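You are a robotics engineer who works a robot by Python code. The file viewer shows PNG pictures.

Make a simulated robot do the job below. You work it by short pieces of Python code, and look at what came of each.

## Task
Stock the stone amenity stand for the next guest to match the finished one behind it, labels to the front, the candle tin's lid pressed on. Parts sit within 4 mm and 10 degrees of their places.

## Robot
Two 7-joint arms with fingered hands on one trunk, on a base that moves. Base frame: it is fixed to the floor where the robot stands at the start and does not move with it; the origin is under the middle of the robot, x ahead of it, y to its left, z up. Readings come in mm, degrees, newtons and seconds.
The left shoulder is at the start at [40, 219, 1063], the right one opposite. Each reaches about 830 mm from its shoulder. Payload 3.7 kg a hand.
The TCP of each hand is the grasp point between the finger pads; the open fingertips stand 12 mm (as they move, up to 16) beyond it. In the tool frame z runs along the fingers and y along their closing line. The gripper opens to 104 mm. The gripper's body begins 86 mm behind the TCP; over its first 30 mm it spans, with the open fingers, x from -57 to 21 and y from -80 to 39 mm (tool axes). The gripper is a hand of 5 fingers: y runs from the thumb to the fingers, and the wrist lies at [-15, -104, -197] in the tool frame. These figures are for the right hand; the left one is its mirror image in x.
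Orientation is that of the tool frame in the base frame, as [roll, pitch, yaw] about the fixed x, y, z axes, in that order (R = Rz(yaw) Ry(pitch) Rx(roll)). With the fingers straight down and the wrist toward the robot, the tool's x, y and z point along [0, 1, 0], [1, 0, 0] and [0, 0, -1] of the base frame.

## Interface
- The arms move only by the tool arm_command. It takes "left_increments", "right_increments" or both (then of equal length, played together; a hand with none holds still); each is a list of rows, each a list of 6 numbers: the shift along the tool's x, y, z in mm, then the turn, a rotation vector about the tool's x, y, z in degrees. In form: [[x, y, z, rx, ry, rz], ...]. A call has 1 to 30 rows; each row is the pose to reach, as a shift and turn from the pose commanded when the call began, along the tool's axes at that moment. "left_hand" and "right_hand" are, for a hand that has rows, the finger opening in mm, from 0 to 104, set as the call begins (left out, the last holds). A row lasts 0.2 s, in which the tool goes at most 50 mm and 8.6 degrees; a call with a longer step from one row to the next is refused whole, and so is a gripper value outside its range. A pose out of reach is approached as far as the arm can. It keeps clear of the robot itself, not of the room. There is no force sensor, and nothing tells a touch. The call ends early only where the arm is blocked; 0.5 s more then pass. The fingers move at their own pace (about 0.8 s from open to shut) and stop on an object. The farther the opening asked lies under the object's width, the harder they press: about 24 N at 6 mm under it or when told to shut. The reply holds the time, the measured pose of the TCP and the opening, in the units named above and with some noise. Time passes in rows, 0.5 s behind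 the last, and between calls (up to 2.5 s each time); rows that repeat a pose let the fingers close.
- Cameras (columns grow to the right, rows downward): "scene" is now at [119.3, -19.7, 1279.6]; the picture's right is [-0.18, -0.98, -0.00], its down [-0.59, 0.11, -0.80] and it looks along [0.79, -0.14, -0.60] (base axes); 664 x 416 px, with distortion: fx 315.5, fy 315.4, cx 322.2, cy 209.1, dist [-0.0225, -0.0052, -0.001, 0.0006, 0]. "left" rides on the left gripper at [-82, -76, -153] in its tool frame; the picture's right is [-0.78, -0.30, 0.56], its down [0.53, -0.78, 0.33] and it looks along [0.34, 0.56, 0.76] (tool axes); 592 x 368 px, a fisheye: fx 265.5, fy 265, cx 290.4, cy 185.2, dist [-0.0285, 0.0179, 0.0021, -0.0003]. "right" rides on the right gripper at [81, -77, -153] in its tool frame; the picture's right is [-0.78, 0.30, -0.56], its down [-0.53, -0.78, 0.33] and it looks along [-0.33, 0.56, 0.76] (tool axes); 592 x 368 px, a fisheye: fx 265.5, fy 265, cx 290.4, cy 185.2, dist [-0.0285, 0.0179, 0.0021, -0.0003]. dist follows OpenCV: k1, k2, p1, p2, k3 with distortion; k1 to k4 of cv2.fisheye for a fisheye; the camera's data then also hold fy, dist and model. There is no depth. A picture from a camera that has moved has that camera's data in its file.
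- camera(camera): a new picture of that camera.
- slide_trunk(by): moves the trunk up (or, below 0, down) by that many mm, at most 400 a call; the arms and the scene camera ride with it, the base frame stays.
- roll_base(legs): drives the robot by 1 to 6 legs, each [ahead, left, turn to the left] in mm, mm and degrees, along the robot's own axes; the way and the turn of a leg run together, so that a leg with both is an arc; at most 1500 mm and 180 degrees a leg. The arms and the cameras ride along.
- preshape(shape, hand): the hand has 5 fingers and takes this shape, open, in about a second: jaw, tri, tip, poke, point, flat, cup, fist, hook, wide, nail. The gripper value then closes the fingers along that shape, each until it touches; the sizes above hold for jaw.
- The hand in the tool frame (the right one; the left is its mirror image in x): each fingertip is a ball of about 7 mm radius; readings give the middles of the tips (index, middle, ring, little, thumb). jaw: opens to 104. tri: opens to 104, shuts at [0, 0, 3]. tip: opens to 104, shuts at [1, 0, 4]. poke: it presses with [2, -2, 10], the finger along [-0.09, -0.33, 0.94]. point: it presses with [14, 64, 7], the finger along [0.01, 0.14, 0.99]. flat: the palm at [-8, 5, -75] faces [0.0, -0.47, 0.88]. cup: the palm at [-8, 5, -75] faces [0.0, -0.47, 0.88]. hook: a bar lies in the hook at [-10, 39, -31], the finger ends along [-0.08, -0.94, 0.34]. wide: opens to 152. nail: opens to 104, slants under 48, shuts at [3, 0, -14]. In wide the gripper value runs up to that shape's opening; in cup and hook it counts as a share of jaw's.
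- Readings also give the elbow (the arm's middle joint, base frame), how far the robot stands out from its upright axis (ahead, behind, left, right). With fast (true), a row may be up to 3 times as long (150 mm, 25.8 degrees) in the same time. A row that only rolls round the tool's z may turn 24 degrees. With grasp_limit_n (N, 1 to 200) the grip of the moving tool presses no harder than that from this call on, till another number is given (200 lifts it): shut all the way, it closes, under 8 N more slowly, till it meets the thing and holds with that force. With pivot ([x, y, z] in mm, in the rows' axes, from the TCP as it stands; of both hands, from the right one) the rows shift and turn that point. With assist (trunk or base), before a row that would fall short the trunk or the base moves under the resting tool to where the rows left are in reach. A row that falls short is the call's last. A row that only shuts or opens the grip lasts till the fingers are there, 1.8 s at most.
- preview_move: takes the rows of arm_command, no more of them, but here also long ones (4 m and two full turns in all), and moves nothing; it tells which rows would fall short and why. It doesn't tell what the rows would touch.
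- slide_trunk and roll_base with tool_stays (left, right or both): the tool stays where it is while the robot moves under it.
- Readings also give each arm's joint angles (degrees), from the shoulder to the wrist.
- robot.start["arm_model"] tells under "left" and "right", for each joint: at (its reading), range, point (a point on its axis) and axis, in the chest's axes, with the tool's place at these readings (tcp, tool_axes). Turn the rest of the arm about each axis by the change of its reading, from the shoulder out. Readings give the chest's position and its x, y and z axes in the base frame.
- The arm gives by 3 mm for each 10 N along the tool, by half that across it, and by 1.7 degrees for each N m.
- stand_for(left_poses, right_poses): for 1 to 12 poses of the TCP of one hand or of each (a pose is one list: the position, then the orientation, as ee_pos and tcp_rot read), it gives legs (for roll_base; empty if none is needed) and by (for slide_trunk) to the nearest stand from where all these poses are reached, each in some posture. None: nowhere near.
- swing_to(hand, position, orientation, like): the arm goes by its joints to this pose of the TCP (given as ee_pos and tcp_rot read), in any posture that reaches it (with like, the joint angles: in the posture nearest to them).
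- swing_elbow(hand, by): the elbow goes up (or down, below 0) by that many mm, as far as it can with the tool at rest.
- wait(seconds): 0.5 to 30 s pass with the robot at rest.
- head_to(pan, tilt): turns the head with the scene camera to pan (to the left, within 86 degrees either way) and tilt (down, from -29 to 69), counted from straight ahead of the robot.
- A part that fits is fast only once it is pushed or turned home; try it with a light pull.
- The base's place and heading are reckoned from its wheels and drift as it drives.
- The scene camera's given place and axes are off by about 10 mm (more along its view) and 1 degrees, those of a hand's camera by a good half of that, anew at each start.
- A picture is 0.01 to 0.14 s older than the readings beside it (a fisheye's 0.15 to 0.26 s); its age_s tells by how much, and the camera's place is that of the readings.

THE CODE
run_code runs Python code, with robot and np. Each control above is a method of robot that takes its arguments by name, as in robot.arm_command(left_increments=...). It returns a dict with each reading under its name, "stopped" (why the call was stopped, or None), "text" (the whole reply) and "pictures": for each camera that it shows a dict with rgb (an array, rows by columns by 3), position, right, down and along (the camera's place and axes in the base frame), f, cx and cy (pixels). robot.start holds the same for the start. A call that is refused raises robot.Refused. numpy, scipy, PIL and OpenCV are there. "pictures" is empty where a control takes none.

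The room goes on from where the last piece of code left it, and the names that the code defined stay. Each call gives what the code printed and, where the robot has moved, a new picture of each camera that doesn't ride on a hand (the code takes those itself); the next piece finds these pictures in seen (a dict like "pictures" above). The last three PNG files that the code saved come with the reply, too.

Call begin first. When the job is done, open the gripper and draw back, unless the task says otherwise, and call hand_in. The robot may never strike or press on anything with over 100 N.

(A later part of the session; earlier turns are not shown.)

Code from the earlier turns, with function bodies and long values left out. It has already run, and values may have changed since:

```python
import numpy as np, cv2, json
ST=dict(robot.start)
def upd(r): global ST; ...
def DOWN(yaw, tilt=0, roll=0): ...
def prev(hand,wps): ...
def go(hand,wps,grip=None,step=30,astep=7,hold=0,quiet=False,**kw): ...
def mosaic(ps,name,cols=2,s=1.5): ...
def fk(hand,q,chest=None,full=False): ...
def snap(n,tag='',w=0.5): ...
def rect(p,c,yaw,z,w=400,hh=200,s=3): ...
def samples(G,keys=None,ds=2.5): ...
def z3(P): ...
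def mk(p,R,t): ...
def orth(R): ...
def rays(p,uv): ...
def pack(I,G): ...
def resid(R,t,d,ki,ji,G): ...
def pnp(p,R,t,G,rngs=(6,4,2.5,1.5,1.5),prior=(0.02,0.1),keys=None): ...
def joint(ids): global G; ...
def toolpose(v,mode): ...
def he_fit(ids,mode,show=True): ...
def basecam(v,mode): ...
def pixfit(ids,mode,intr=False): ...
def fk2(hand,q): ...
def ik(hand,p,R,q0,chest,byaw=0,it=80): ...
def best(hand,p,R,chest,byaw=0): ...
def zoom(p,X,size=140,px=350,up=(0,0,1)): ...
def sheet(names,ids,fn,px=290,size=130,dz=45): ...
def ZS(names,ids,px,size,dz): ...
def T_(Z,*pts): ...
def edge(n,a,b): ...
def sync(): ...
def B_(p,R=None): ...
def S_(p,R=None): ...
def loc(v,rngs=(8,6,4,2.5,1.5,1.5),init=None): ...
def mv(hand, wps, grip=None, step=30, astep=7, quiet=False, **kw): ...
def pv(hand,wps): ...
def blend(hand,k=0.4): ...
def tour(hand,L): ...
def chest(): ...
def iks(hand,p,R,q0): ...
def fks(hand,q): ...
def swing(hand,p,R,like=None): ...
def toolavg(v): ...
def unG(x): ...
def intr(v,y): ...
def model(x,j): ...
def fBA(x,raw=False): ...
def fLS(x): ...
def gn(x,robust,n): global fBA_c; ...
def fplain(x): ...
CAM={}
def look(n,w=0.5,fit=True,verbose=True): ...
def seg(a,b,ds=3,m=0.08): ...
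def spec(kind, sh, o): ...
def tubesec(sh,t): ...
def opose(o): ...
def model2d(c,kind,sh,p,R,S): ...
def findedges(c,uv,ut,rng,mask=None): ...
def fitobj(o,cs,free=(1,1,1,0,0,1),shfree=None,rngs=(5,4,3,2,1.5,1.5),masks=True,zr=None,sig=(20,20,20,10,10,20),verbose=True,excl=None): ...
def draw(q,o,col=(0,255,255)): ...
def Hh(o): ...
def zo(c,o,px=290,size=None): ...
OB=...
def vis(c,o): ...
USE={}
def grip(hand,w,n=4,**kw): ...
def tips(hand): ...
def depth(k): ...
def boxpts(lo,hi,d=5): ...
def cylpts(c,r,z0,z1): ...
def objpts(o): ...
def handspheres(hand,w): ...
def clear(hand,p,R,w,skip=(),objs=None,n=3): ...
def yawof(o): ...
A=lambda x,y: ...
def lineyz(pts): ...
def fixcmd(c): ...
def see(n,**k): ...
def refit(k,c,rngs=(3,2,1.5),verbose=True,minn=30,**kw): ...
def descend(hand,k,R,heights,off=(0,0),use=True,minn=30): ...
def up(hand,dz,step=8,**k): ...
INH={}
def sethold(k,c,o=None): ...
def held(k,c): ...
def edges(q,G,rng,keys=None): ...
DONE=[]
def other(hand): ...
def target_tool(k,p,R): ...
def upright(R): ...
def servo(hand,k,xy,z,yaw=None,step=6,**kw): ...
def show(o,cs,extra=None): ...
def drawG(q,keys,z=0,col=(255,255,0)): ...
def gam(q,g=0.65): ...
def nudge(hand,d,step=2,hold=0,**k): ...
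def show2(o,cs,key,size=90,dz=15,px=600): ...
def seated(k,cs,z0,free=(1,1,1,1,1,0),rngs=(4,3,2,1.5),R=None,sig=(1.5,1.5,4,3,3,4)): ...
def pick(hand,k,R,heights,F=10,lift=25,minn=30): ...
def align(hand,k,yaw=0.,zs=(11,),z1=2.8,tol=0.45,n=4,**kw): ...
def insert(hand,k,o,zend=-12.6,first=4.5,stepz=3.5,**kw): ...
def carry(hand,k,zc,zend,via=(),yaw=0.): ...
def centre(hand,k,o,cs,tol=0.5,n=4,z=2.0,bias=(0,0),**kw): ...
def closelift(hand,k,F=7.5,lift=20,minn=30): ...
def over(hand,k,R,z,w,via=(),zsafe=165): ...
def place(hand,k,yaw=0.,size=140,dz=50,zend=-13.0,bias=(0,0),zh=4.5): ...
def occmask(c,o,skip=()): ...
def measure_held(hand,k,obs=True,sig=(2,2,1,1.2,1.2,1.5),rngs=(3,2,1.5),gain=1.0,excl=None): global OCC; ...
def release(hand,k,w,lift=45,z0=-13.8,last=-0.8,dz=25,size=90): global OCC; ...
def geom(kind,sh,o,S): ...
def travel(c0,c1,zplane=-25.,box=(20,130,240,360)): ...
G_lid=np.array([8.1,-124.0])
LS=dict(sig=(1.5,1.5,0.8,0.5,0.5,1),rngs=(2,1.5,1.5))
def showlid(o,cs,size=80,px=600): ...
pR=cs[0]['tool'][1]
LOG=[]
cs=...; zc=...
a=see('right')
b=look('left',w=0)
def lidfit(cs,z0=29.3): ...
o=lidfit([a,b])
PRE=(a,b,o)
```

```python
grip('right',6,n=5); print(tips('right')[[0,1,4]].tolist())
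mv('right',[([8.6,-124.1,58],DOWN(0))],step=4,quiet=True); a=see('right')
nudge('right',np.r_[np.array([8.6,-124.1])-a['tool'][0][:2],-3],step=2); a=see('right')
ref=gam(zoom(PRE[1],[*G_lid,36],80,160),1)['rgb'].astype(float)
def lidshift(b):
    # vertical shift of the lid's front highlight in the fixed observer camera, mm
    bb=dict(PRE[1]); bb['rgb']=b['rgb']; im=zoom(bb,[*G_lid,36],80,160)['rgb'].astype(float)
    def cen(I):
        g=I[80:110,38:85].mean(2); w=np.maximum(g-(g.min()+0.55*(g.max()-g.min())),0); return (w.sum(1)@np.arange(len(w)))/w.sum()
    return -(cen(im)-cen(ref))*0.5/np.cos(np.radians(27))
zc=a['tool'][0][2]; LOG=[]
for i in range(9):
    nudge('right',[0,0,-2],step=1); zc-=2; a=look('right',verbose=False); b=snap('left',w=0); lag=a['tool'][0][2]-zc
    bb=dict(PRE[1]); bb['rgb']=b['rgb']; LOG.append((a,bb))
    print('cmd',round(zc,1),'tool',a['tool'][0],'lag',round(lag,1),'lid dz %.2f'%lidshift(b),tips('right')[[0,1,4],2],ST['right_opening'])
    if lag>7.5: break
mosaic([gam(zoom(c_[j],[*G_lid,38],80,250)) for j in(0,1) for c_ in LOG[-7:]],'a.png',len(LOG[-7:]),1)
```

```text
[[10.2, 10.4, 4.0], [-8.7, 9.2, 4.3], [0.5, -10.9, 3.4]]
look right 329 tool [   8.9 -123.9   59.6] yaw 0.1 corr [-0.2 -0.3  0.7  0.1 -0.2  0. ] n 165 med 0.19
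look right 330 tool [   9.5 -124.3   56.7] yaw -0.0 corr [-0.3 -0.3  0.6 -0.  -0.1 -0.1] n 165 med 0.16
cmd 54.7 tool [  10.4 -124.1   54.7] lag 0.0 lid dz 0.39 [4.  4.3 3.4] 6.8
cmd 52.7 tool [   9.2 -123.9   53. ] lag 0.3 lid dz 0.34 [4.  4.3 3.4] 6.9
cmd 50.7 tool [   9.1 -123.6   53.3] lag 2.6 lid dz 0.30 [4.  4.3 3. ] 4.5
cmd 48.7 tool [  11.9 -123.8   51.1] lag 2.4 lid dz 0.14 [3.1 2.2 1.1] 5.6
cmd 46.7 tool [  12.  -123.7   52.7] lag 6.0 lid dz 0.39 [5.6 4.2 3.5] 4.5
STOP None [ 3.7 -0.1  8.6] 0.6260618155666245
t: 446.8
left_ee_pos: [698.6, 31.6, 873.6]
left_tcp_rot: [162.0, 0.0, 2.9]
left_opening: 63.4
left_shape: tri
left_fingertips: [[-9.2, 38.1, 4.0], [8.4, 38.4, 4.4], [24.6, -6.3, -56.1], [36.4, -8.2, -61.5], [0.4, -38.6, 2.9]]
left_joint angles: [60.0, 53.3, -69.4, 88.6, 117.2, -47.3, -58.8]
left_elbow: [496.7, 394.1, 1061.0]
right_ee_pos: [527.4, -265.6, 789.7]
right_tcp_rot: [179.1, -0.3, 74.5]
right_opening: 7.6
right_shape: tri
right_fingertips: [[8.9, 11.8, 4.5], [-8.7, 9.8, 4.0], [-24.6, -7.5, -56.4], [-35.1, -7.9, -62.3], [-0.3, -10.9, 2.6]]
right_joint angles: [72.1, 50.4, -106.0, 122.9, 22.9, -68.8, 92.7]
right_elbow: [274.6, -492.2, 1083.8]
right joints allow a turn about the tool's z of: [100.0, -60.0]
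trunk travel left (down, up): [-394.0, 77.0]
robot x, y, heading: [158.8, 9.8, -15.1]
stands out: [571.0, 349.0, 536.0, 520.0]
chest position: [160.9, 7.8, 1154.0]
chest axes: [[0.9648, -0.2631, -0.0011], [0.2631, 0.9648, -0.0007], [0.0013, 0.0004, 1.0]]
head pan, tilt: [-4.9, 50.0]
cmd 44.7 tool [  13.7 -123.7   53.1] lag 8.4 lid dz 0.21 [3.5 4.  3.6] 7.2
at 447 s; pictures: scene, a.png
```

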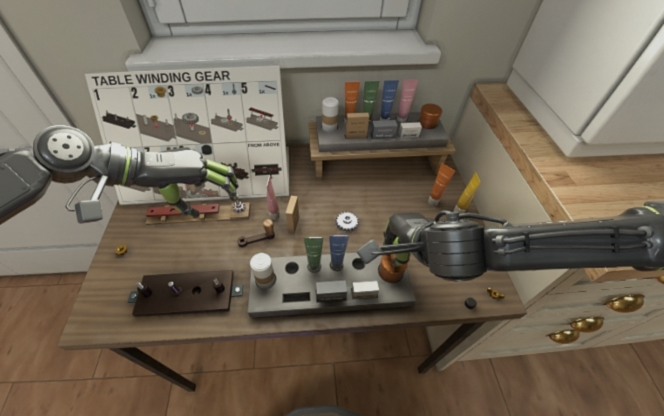

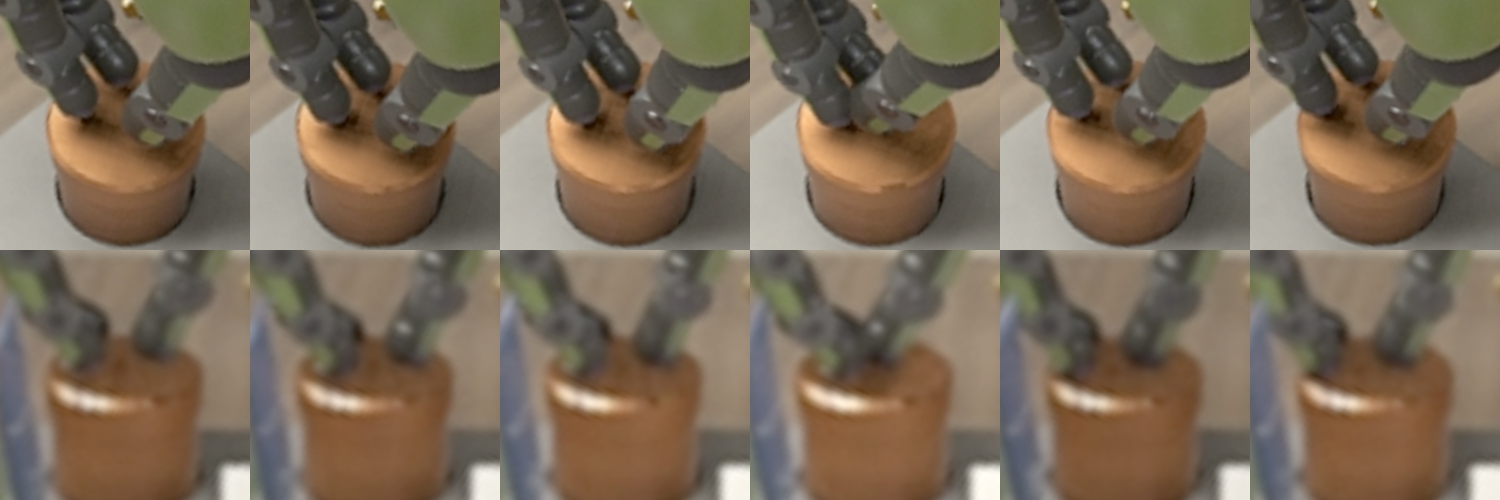

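```python
r=upd(robot.arm_command(right_increments=[[0,0,-3.*i,0,0,0] for i in range(1,10)])); print(r['stopped']); a=see('right'); grip('right',64,n=5)
mv('right',[([8.6,-124.1,70],DOWN(0))],step=4,quiet=True); a=see('right'); b=look('left',w=0); o=lidfit([a,b]); OB['lid']=o
RVs=[CAM[i] for i in(4,5,16,17,18,24,26,27,31,35,91,93,94,95,62,210,55)]
for c_ in RVs: c_.pop('mask',None)
rw=fitobj(dict(OB['white'],n='ref white',p=np.array([331.,-222,76]),R=np.eye(3)),RVs,(1,1,1,0,0,1),rngs=(5,4,3,2,1.5),zr=(92,1e4))
rl=fitobj(dict(OB['lid'],n='ref lid',p=np.array([373.,-282,117]),R=np.eye(3)),RVs,(1,1,1,0,0,0),rngs=(4,3,2,1.5))
print('ref lid above white bottom',rl['p'][2]-rw['p'][2],' ours',o['p'][2]-OB['white']['p'][2])
mosaic([draw(draw(gam(zoom(CAM[i],[355,-255,112],130,440),.8),rw),rl,(255,255,0)) for i in(4,16,17,18,24,91,93,95)],'a.png',4,1)
```

```text
None
look right 343 tool [   9.1 -124.5   70.2] yaw 0.0 corr [-0.3  0.1 -0.2  0.  -0.1 -0. ] n 168 med 0.18
look right 344 tool [   8.8 -124.1   70. ] yaw 0.0 corr [ 0.5 -0.3  0.2  0.  -0.1 -0. ] n 170 med 0.17
look left 345 tool [ 98.3 207.5 136.6] yaw -71.8 corr [-0.3 -0.8 -0.7  0.   0.  -0. ] n 126 med 0.10
lid p [   8.2 -124.2   29.9] rpy [ 0.9 -0.3 -0. ] sh [25.3  9.  24.  11.6] n 97 med 0.17 sd [0.2 0.2 0.3 0.5 0.5]
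ref white p [ 329.6 -221.1   76.1] rpy [ 0.   0.  -0.9] sh [ 9.6 23.4 40.8] n 982 med 0.22 sd [0.2 0.1 0.1 0.3]
ref lid p [ 372.4 -281.   119.8] rpy [0. 0. 0.] sh [25.3  9.  24.  11.6] n 636 med 0.20 sd [0.3 0.2 0.1]
ref lid above white bottom 43.739702168546955  ours 44.423926317152606
at 453 s; pictures: scene, a.png
```

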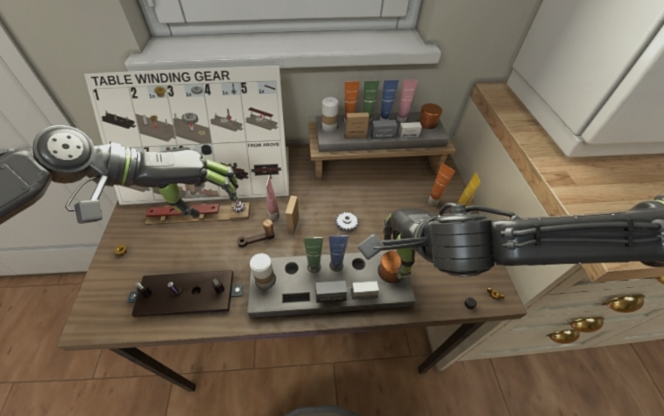

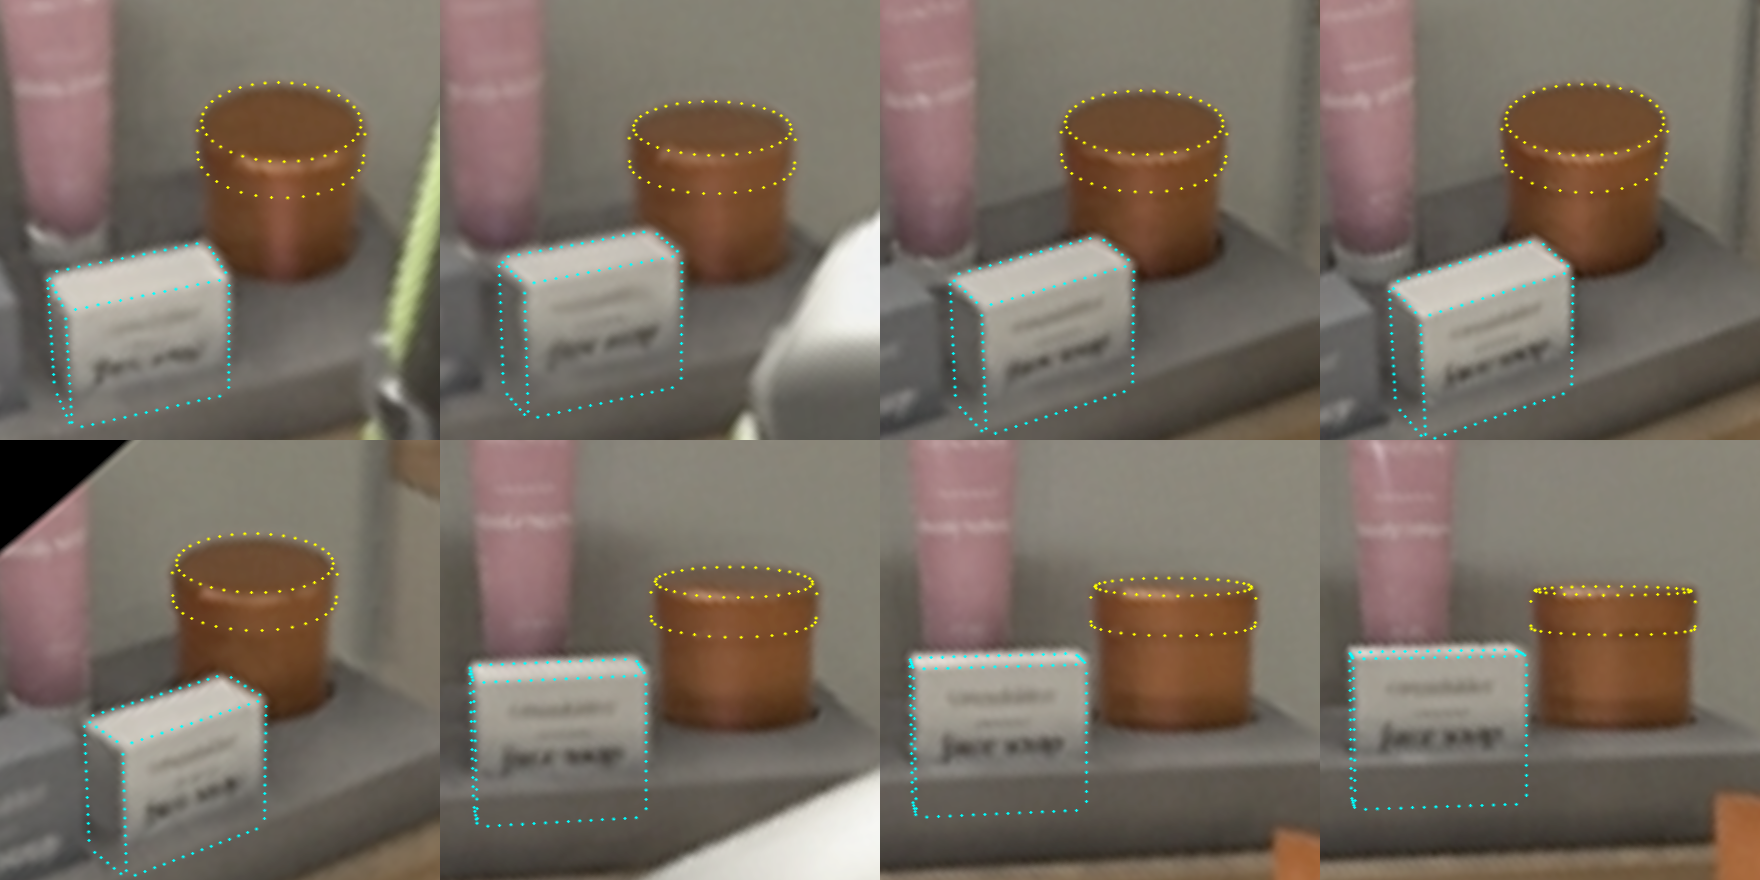

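```python
mv('right',[([9.3,-124.1,50],DOWN(0))],step=5,quiet=True); a=see('right'); 
mv('right',[([9.3,-124.1,41],DOWN(0))],step=3,quiet=True); a=see('right')
grip('right',0,n=7,grasp_limit_n=7.5); print(ST['right_opening']); T0=(look('right',verbose=False),look('left',w=0,verbose=False))
nudge('right',[0,0,5.5],step=1.2); T1=(look('right'),look('left',w=0,verbose=False)); print(T0[0]['tool'][0],T1[0]['tool'][0],ST['right_opening'])
mosaic([gam(zoom(c_[j],[*G_lid,30],80,500)) for c_ in(T0,T1) for j in(0,1)],'a.png',2,1)
```

```text
look right 346 tool [   9.1 -123.5   50.9] yaw -0.1 corr [ 0.3 -0.   0.1 -0.1 -0.2 -0.1] n 170 med 0.17
look right 347 tool [   9.5 -124.    40.2] yaw -0.1 corr [-1.1  0.4  0.9 -0.  -0.1 -0.1] n 165 med 0.20
44.8
look right 350 tool [   8.9 -125.8   44.7] yaw -0.0 corr [-0.1 -0.1  0.3  0.  -0.2 -0. ] n 163 med 0.18
[   9.7 -124.3   40.4] [   8.9 -125.8   44.7] 44.2
at 460 s; pictures: scene, a.png
```

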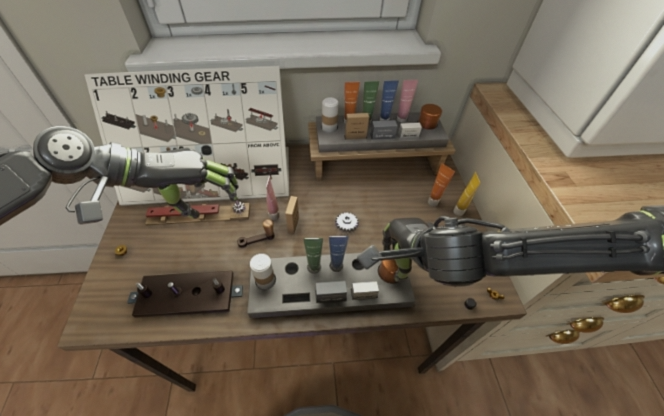

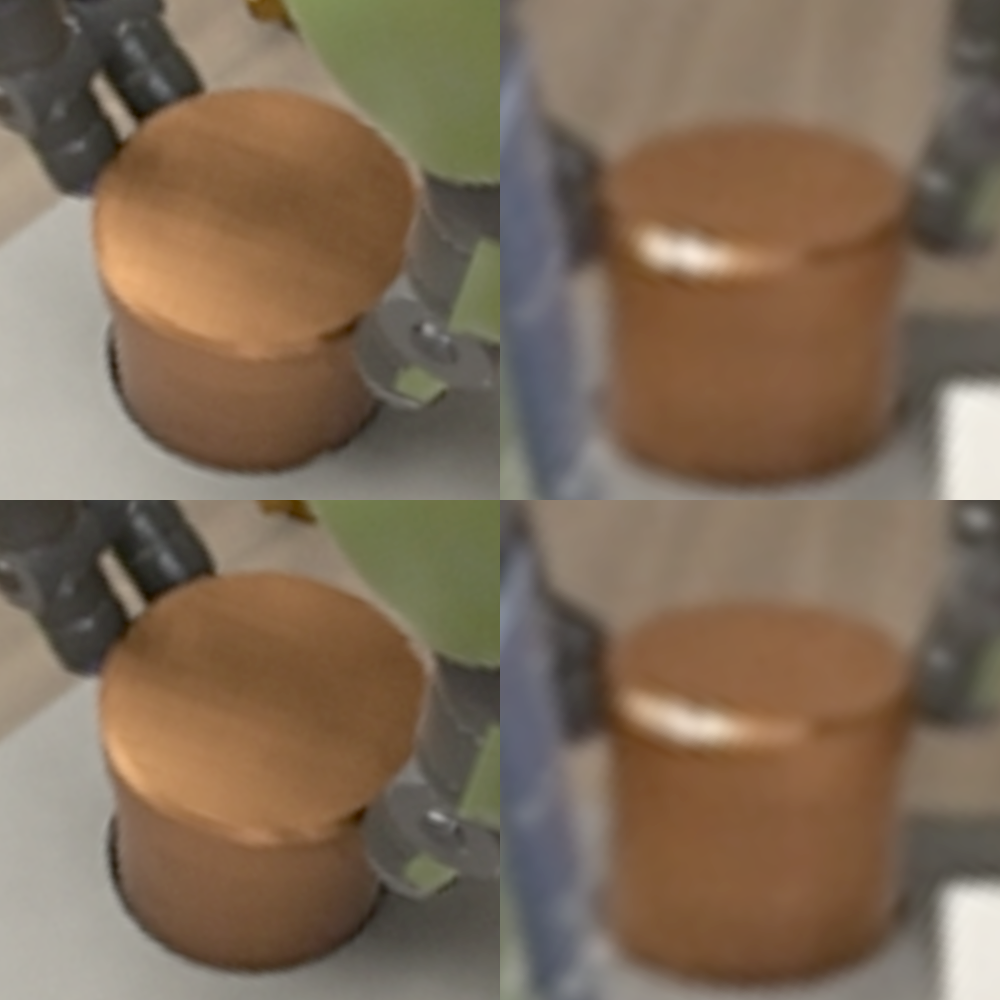

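```python
nudge('right',[-0.3,0.8,-6.2],step=1.2); a=look('right'); grip('right',64,n=5); see('right',verbose=False); up('right',30,step=7,quiet=True)
a=see('right'); b=look('left',w=0); o=lidfit([a,b]); OB['lid']=o
if 'lid' not in DONE: DONE.append('lid')
OCC=[OB[j] for j in DONE]; showlid(o,[a,b])
```

```text
look right 352 tool [   9.6 -124.2   40.4] yaw 0.0 corr [-0.2  0.5  1.2  0.1 -0.2 -0. ] n 163 med 0.19
look right 354 tool [  10.2 -124.2   69.9] yaw -0.0 corr [-0.9 -0.3  0.4  0.  -0.1 -0.1] n 180 med 0.18
look left 355 tool [ 98.4 207.5 136.5] yaw -71.8 corr [-0.1 -0.7 -0.7  0.   0.  -0. ] n 126 med 0.10
lid p [   8.2 -124.    29.9] rpy [ 1.  -0.2 -0. ] sh [25.3  9.  24.  11.6] n 96 med 0.17 sd [0.2 0.2 0.3 0.5 0.5]
at 467 s; pictures: scene, a.png
```

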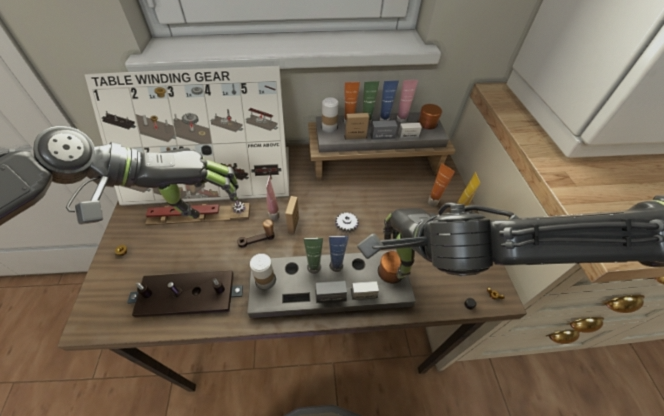

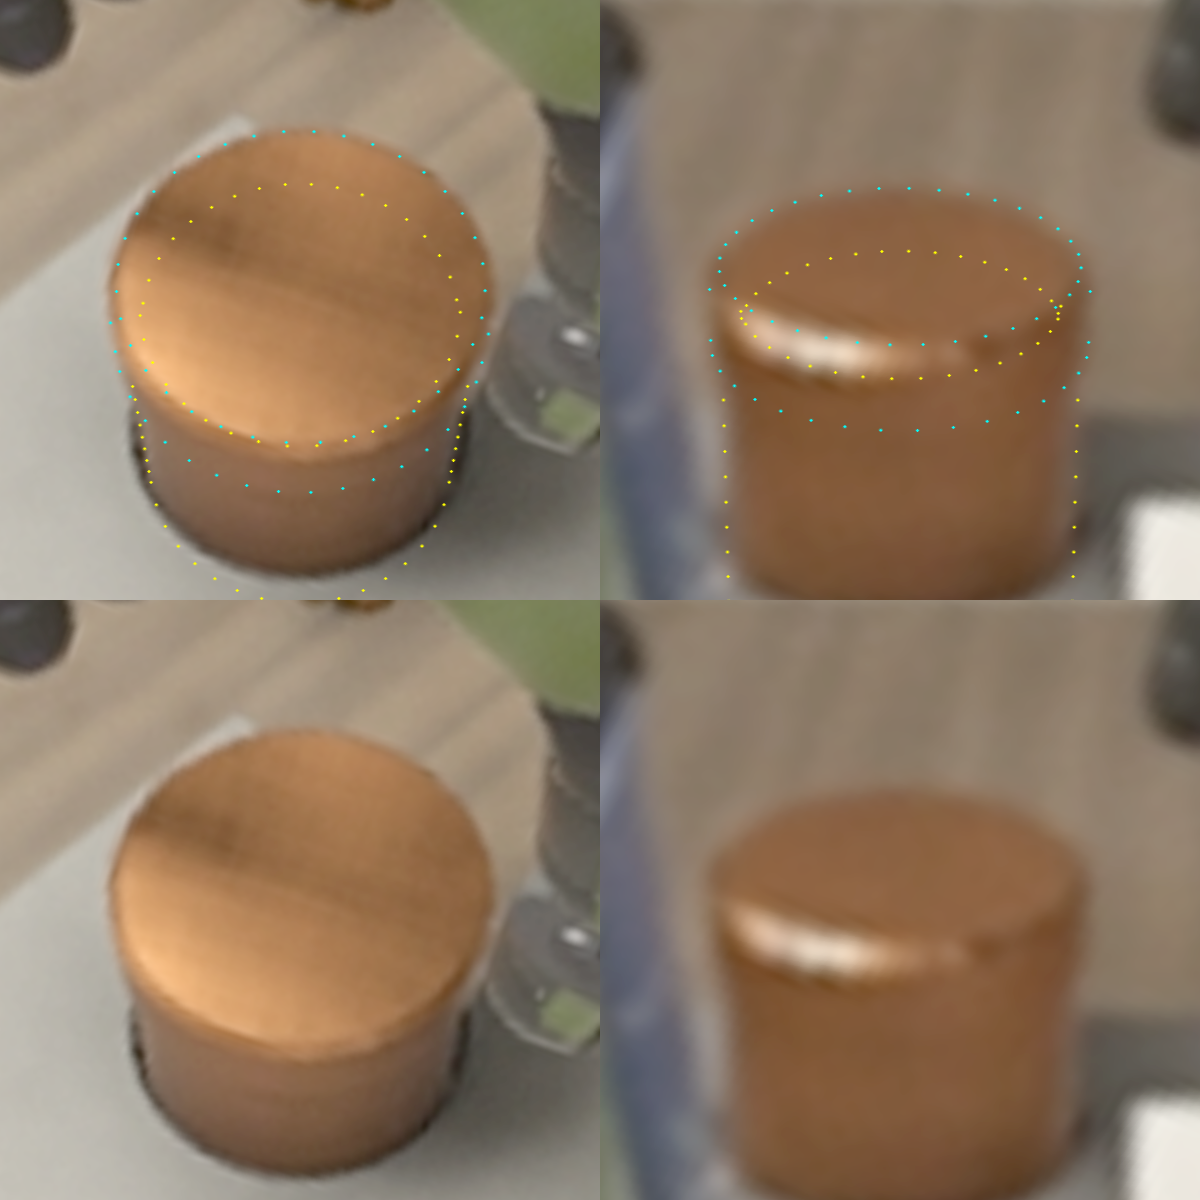

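```python
AWAY=([90,350,190],DOWN(-60,-10)); print(pv('left',[AWAY])); see('left',verbose=False); mv('left',[AWAY])
see('right',verbose=False); o=OB['pink']
for rl in(0,-5,-10):
    R=DOWN(yawof(o),0,rl); W=[([10,-124,175],DOWN(0)),([110,0,175],DOWN(45,0,rl)),(np.r_[o['p'][:2],165],R),(np.r_[o['p'][:2],76],R)]
    print(rl,pv('right',W),clear('right',np.r_[o['p'][:2],76],R,26,['pink']),iks('right',np.r_[o['p'][:2],76],R,[77,16,-87,53,94,-43,-47]))
```

```text
True
left at [ 91.3 352.  190.7] err [1.3 2.  0.7] [-0.2 -0.4 -0.2] open 63.4 q [ 65.  68. -66.  89. 117. -56. -53.] el [-250.  552.  373.]
0 True [('tan', 26.0), ('shaft', 45.0), ('crank', 53.0)] (array([ 69.,  -7., -62.,  26.,  86., -62., -62.]), np.float64(0.0), np.float64(16.0), array([ -75., -117.,  319.]))
-5 True [('tan', 26.0), ('shaft', 45.0), ('crank', 52.0)] (array([ 67.,  -1., -66.,  39.,  83., -58., -55.]), np.float64(0.0), np.float64(22.0), array([ -77., -146.,  305.]))
-10 True [('tan', 26.0), ('shaft', 46.0), ('crank', 52.0)] (array([ 65.,   2., -68.,  48.,  78., -54., -50.]), np.float64(0.0), np.float64(25.0), array([ -79., -165.,  297.]))
at 469 s; pictures: scene
```

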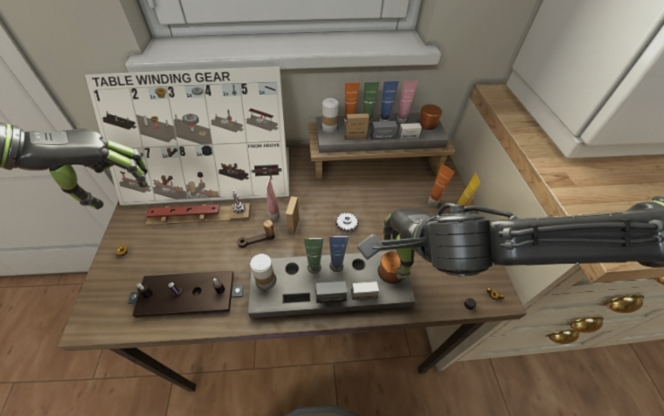

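```python
Rp=DOWN(yawof(o),0,-5); W=[([10,-124,175],DOWN(0)),([110,0,175],DOWN(45,0,-5)),(np.r_[o['p'][:2],165],Rp),(np.r_[o['p'][:2],140],Rp)]
mv('right',W,grip=26,step=25); c=see('right')
if refit('pink',c) is not None:
    OB['pink']=o=fitobj(o,USE['pink']+[c,CAM[122],CAM[124],CAM[56]],(1,1,0,0,0,1),rngs=(2,1.5)); Rp=DOWN(yawof(o),0,-5)
    cs,ok=descend('right','pink',Rp,[112,92,76]); mosaic([cs[-1],gam(zo(cs[-1],OB['pink'],368))],'a.png',2,1.5); print(ST['right_joint angles'])
```

```text
right at [185.  117.1 138.9] err [-0.9  0.5 -1.1] [-0.   0.2 -0.3] open 26.5 q [ 80.   4. -86.  48. 102. -54. -47.] el [ -57. -176.  365.]
look right 358 tool [185.2 116.2 139.7] yaw 80.9 corr [-0.3 -0.2  0.1  0.1  0.   0.1] n 131 med 0.16
  refit pink shift [ 0.3 -0.1  0. ] good 59 of 74
pink p [186.8 116.9 -24.7] rpy [ 0.   0.  81.6] sh [ 12.5 119.   17.9  11.4   2.2  16. ] n 1032 med 0.18 sd [0.1 0.  0. ]
look right 359 tool [186.2 117.3 113.3] yaw 81.4 corr [-0.1  0.4  0.2  0.1  0.  -0. ] n 115 med 0.13
  refit pink shift [-0.5 -0.5  0. ] good 63 of 74
  part - tool [   0.2   -0.9 -138. ]
look right 360 tool [187.2 115.6  90.9] yaw 81.9 corr [-1.4 -0.2 -0.1  0.1  0.1  0. ] n 100 med 0.14
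  refit pink shift [-0.3 -0.1  0. ] good 67 of 74
  part - tool [  -0.7    1.2 -115.6]
look right 361 tool [186.9 116.   75.8] yaw 81.4 corr [-0.8  0.   0.1  0.1  0.  -0. ] n 87 med 0.15
  refit pink shift [-0.7 -0.4  0. ] good 65 of 74
  part - tool [  -0.7    0.5 -100.5]
[74.1, 0.3, -86.8, 39.1, 103.8, -50.6, -55.1]
at 479 s; pictures: scene, a.png
```

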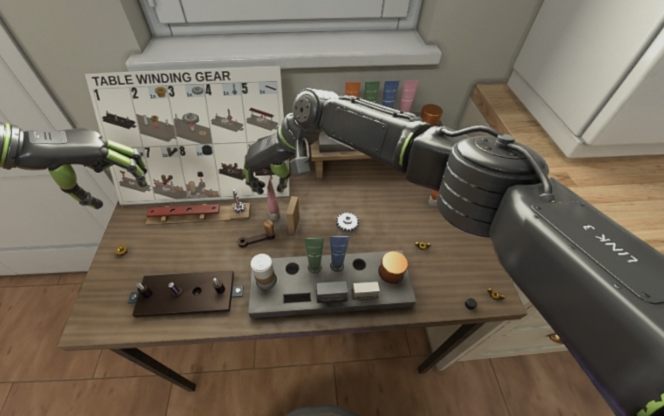

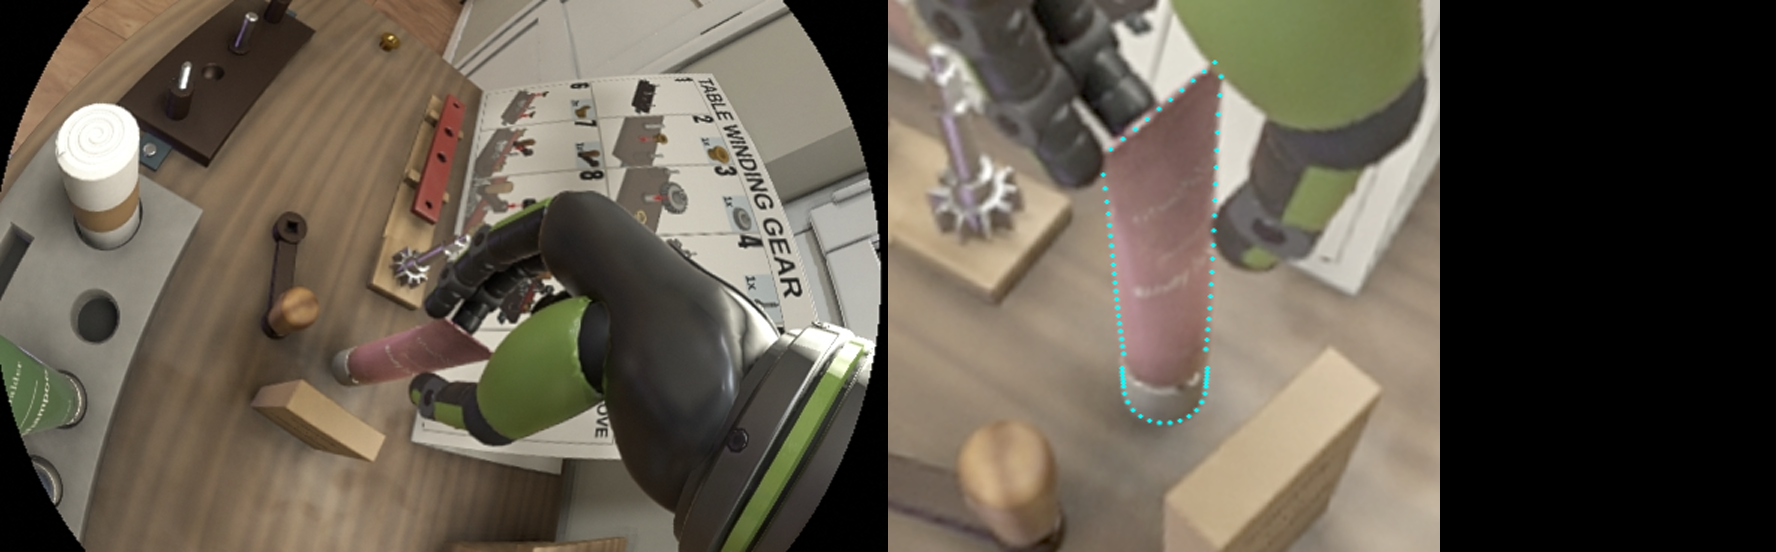

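```python
nudge('right',[-0.9,0.3,0]); closelift('right','pink')
```

```text
refit pink shift [-0.7 -0.2  0. ] good 62 of 74
closed 4.2 [[9.1, 7.7, 3.7], [-8.8, 7.2, 4.1], [-0.3, -11.5, 3.9]]
  pink bottom [185.8 115.4 -24.4] rpy [ 1.1 -0.  80.5] | vs hold [-0.3 -1.2  0. ] sd [0.3 0.2 0.3 0.1 0.2 0.9] tool [185.8 116.9  74.5] open 4.3
  pink bottom [186.6 113.3  -2.4] rpy [ 1.1  0.5 80.6] | vs hold [-0.4 -1.  -0. ] sd [0.2 0.2 0.4 0.2 0.2 1.2] tool [186.9 115.5  96.5] open 3.8
at 485 s; pictures: scene, a.png
```

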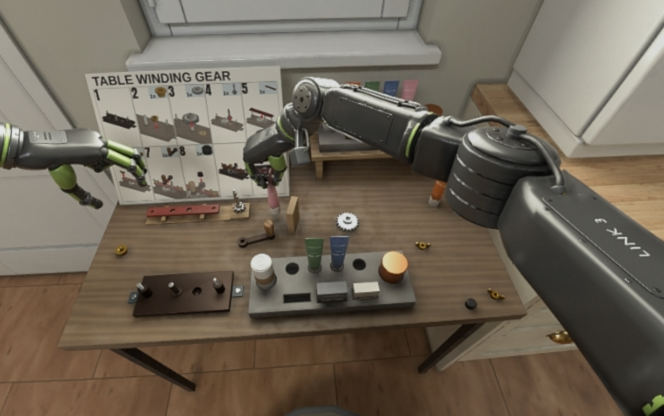

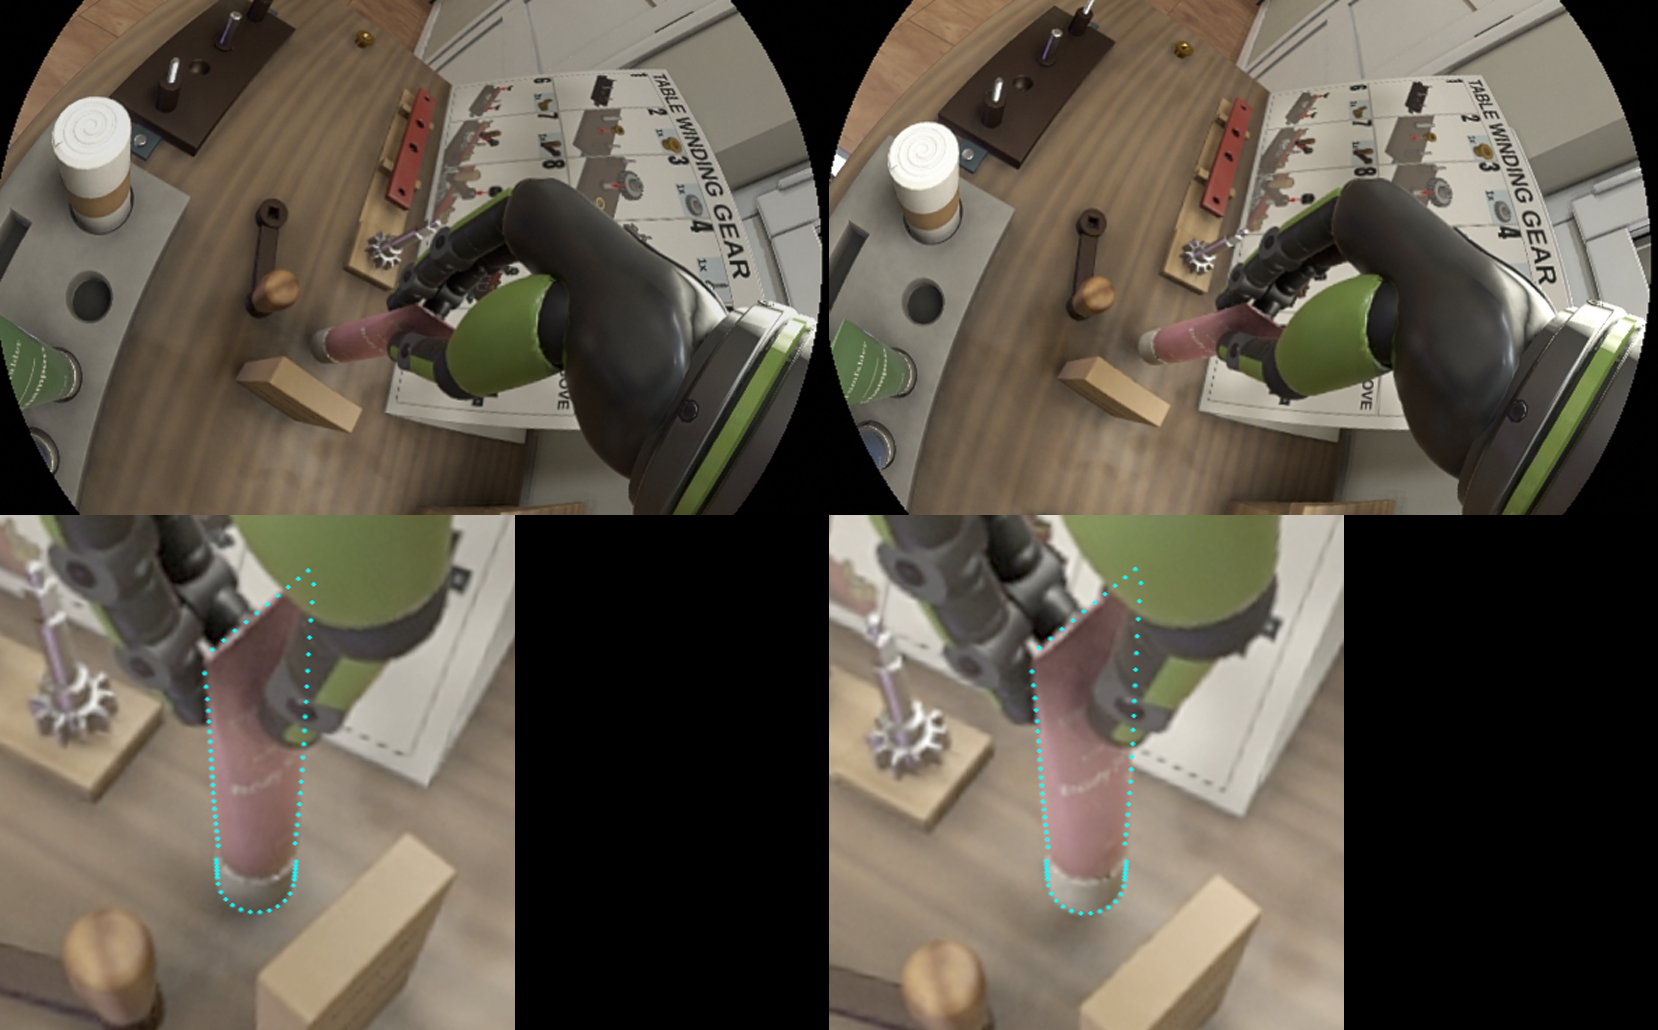

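```python
if carry('right','pink',75,25,via=[(150,-20,35),(95,-63,0)]):
    OBS4=([5,205,150],DOWN(-60,-18)); t=pv('left',[OBS4]); print(t,clear('left',*OBS4,62))
    if t is True: see('left',verbose=False); mv('left',[OBS4],quiet=True)
    o,cs=place('right','pink')
```

```text
right at [ 31.2 -58.6 122.7] err [-0.7  1.3 -1.2] [ 0.  -0.2  0.4] open 3.7 q [  86.   34. -108.  121.   38.  -82.   94.] el [ -99. -335.  403.]
True [('roll', 83.0), ('plate', 98.0), ('green', 123.0)]
  pink bottom [ 29.4 -60.6  24.1] rpy [0.3 0.5 0.3] | vs hold [-0.9 -0.  -0.8] sd [0.2 0.3 0.5 0.2 0.2 0.8] tool [ 31.5 -58.7 123.8] open 3.7
  pink bottom [ 28.7 -62.2  13.1] rpy [ 0.2  0.2 -0.2] | vs hold [-0.   0.1 -0. ] sd [0.2 0.2 0.5 0.2 0.2 0.8] tool [ 30.2 -60.1 112.8] open 3.7
  pink bottom [ 32.4 -61.4   5.5] rpy [ 0.8 -0.   0.6] | vs hold [ 0.1  0.1 -0.3] sd [0.2 0.3 0.5 0.3 0.2 0.8] tool [ 33.1 -59.1 105.5] open 3.7
  pink bottom [ 30.8 -60.9   4.2] rpy [ 1.3 -0.2  0.7] | vs hold [0.3 0.9 0.1] sd [0.2 0.3 0.6 0.3 0.2 0.7] tool [ 31.3 -59.6 104.1] open 4.3
  pink bottom [ 30.4 -62.    3.6] rpy [ 1.6 -0.   0.7] | vs hold [-0.   0.1 -0.3] sd [0.2 0.3 0.5 0.2 0.2 0.7] tool [ 31.  -60.9 103.8] open 4.3
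lateral error [-0.  -0.1]
  pink bottom [ 30.2 -62.3  -3.2] rpy [0.8 0.2 0.2] | vs hold [-0.5 -0.4 -0.4] sd [0.6 0.6 0.6 0.5 0.4 0.8] tool [ 31.3 -60.8  97.5] open 4.9
  pink bottom [ 30.  -61.8  -6.9] rpy [0.7 0.4 0.3] | vs hold [-0.8  0.   0. ] sd [0.6 0.7 0.6 0.5 0.4 0.8] tool [ 31.8 -60.4  93.6] open 3.6
  pink bottom [ 29.8 -62.1 -10.2] rpy [ 0.7 -0.   0.7] | vs hold [-0.1  0.8 -0.1] sd [0.6 0.7 0.6 0.4 0.4 0.9] tool [ 31.3 -61.5  90.4] open 3.6
  pink bottom [ 30.1 -62.3 -12.9] rpy [0.8 0.3 1.6] | vs hold [-0.6  0.4  0.4] sd [0.6 0.7 0.6 0.5 0.4 0.9] tool [ 32.  -61.8  87.2] open 4.9
at 505 s; pictures: scene, a.png
```

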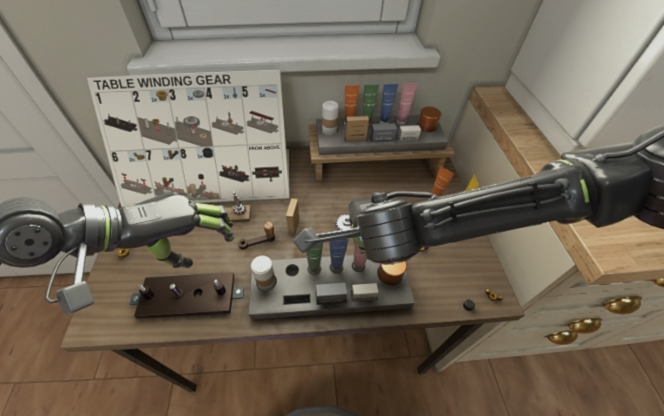

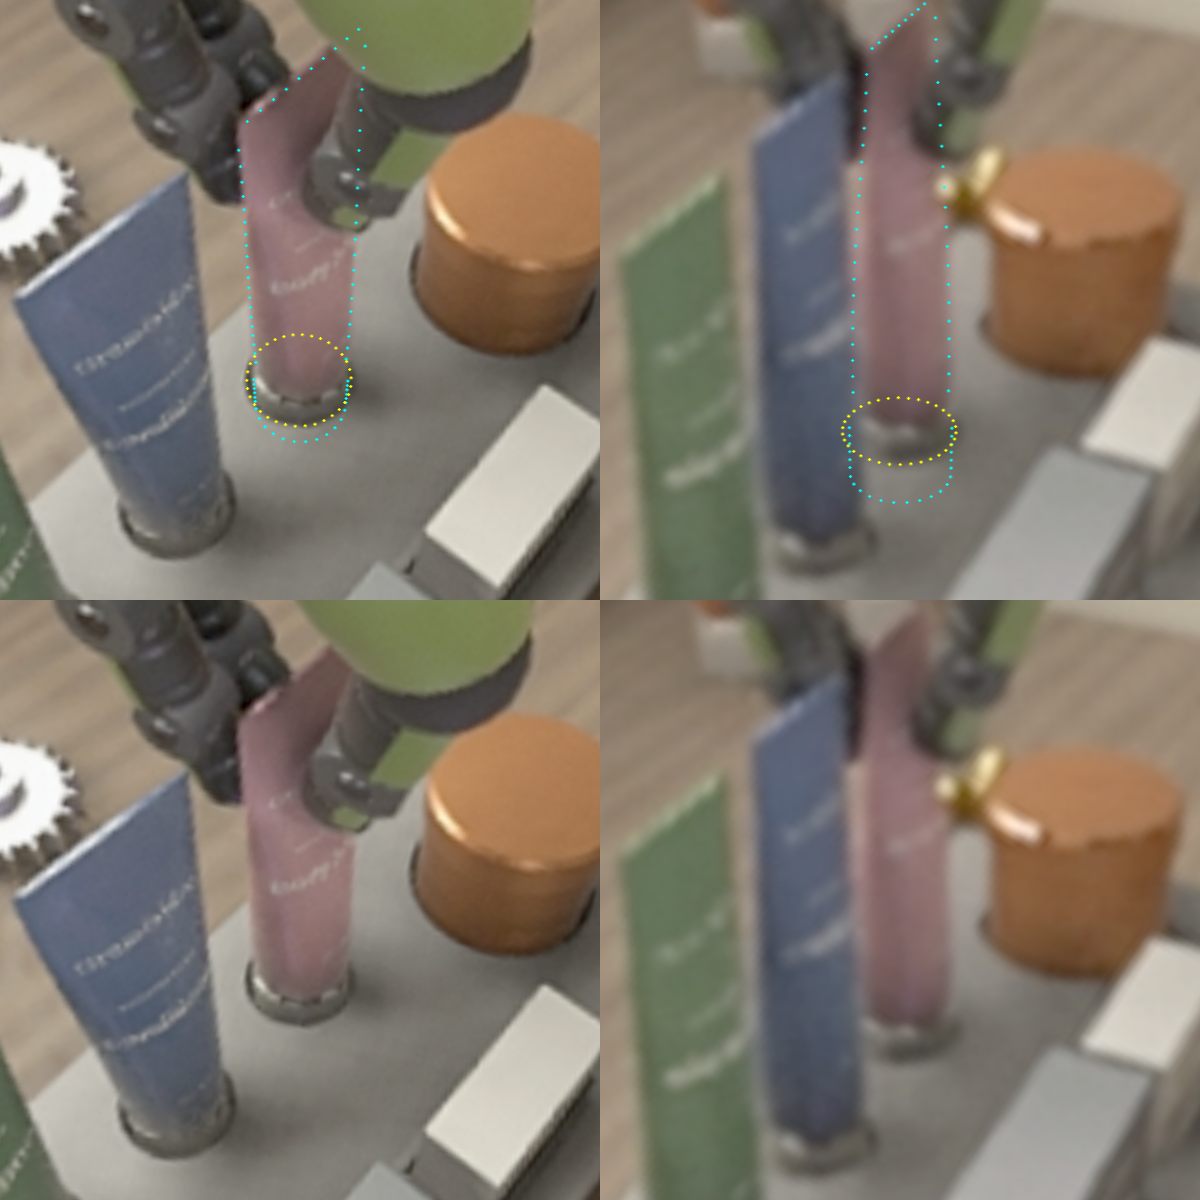

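```python
release('right','pink',26,dz=50,size=150,last=-0.8,lift=50)
```

```text
open 26.9
look right 384 tool [ 31.3 -59.6 136.7] yaw 0.6 corr [-0.2 -0.2  0.6  0.   0.   0. ] n 148 med 0.12
look left 385 tool [  1.8 204.4 147.8] yaw -60.2 corr [ 0.8  0.   0.7  0.1 -0.1 -0.1] n 111 med 0.10
pink p [ 29.7 -61.6 -15.1] rpy [1.6 0.6 3. ] sh [ 12.5 119.   17.9  11.4   2.2  16. ] n 89 med 0.16 sd [0.7 0.9 0.7 0.6 0.4 0.7]
off centre [-0.8  0.3]
at 509 s; pictures: scene, a.png
```

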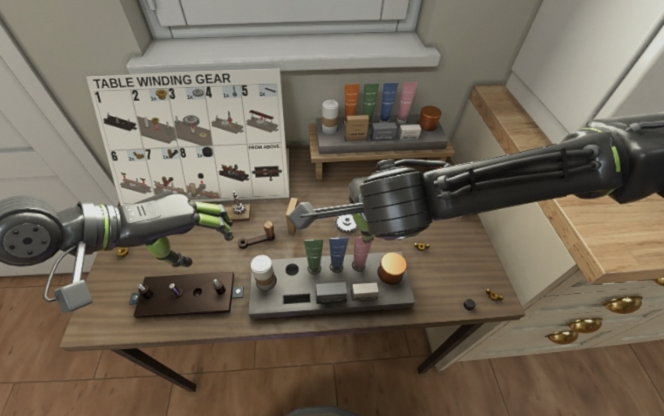

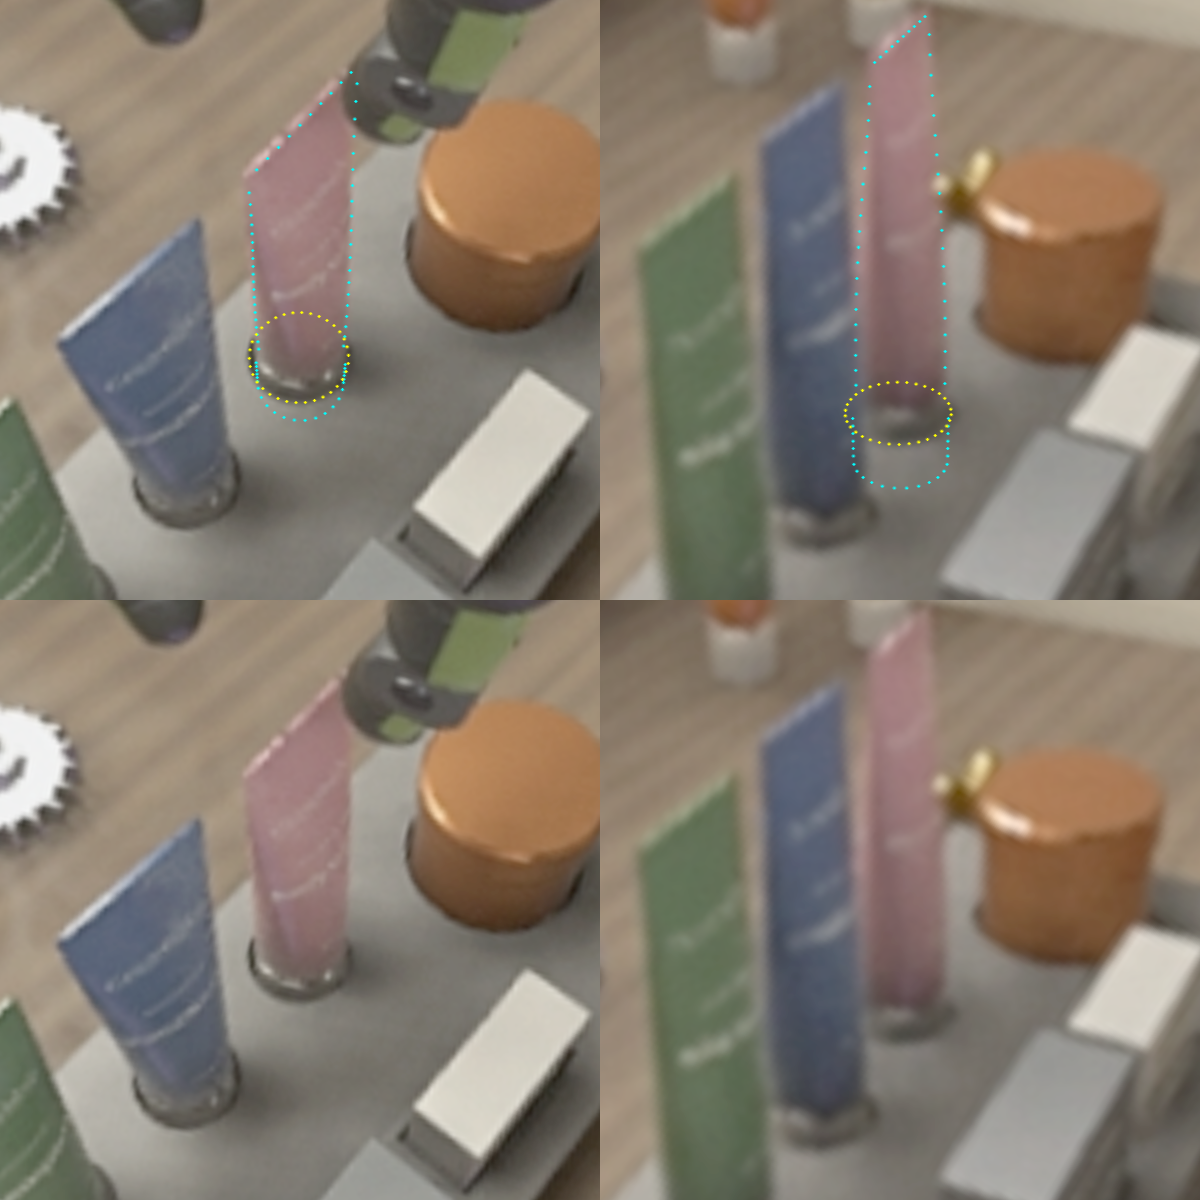

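```python
OBS2=([90,320,140],DOWN(-72,-15)); see('left',verbose=False); mv('left',[([40,300,170],DOWN(-65,-15)),OBS2],quiet=True); see('right',verbose=False)
o=OB['tan']; o['p'][2]=-25.3; o['sh'][2]=74.5; Rt=DOWN(yawof(o)); print(clear('right',np.r_[o['p'][:2],37],Rt,28,['tan'],n=4))
c=over('right','tan',Rt,100,28,via=[(110,0,40)],zsafe=170)
if c is not None:
    cs,ok=descend('right','tan',Rt,[68,48,37]); mosaic([cs[-1],gam(zo(cs[-1],OB['tan'],368))],'a.png',2,1.5); print(ST['right_joint angles'])
```

```text
[('crank', 20.0), ('green', 62.0), ('blue', 66.0), ('poster', 72.0)]
right at [157.7  70.3  97.7] err [ 0.3 -1.1 -2.3] [-0.2  0.1 -0.1] open 28.6 q [ 77.  14. -93.  59. 105. -47. -40.] el [ -69. -234.  362.]
look right 388 tool [157.9  70.2  96.9] yaw 75.6 corr [ 0.3 -1.   0.   0.1  0.   0. ] n 145 med 0.12
  refit tan shift [-0.5 -0.5  0. ] good 86 of 99
look right 389 tool [157.5  73.3  69.9] yaw 76.1 corr [-0.2  0.5  0.2  0.1  0.   0. ] n 142 med 0.13
  refit tan shift [-0.3 -0.4  0. ] good 74 of 99
  part - tool [ -0.5  -2.3 -95.2]
look right 390 tool [158.4  69.4  48.4] yaw 75.5 corr [-1.   0.1 -0.3  0.2  0.   0. ] n 140 med 0.13
  refit tan shift [-0.1 -0.4  0. ] good 81 of 99
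  part - tool [ -1.2   1.7 -73.7]
look right 391 tool [156.3  70.7  36.5] yaw 76.0 corr [ 0.2 -0.  -0.4  0.2 -0.  -0. ] n 136 med 0.12
  refit tan shift [-0.1 -0.4  0. ] good 74 of 99
  part - tool [  0.9   0.4 -61.8]
[69.8, 10.4, -91.2, 51.1, 104.5, -44.5, -47.9]
at 521 s; pictures: scene, a.png
```

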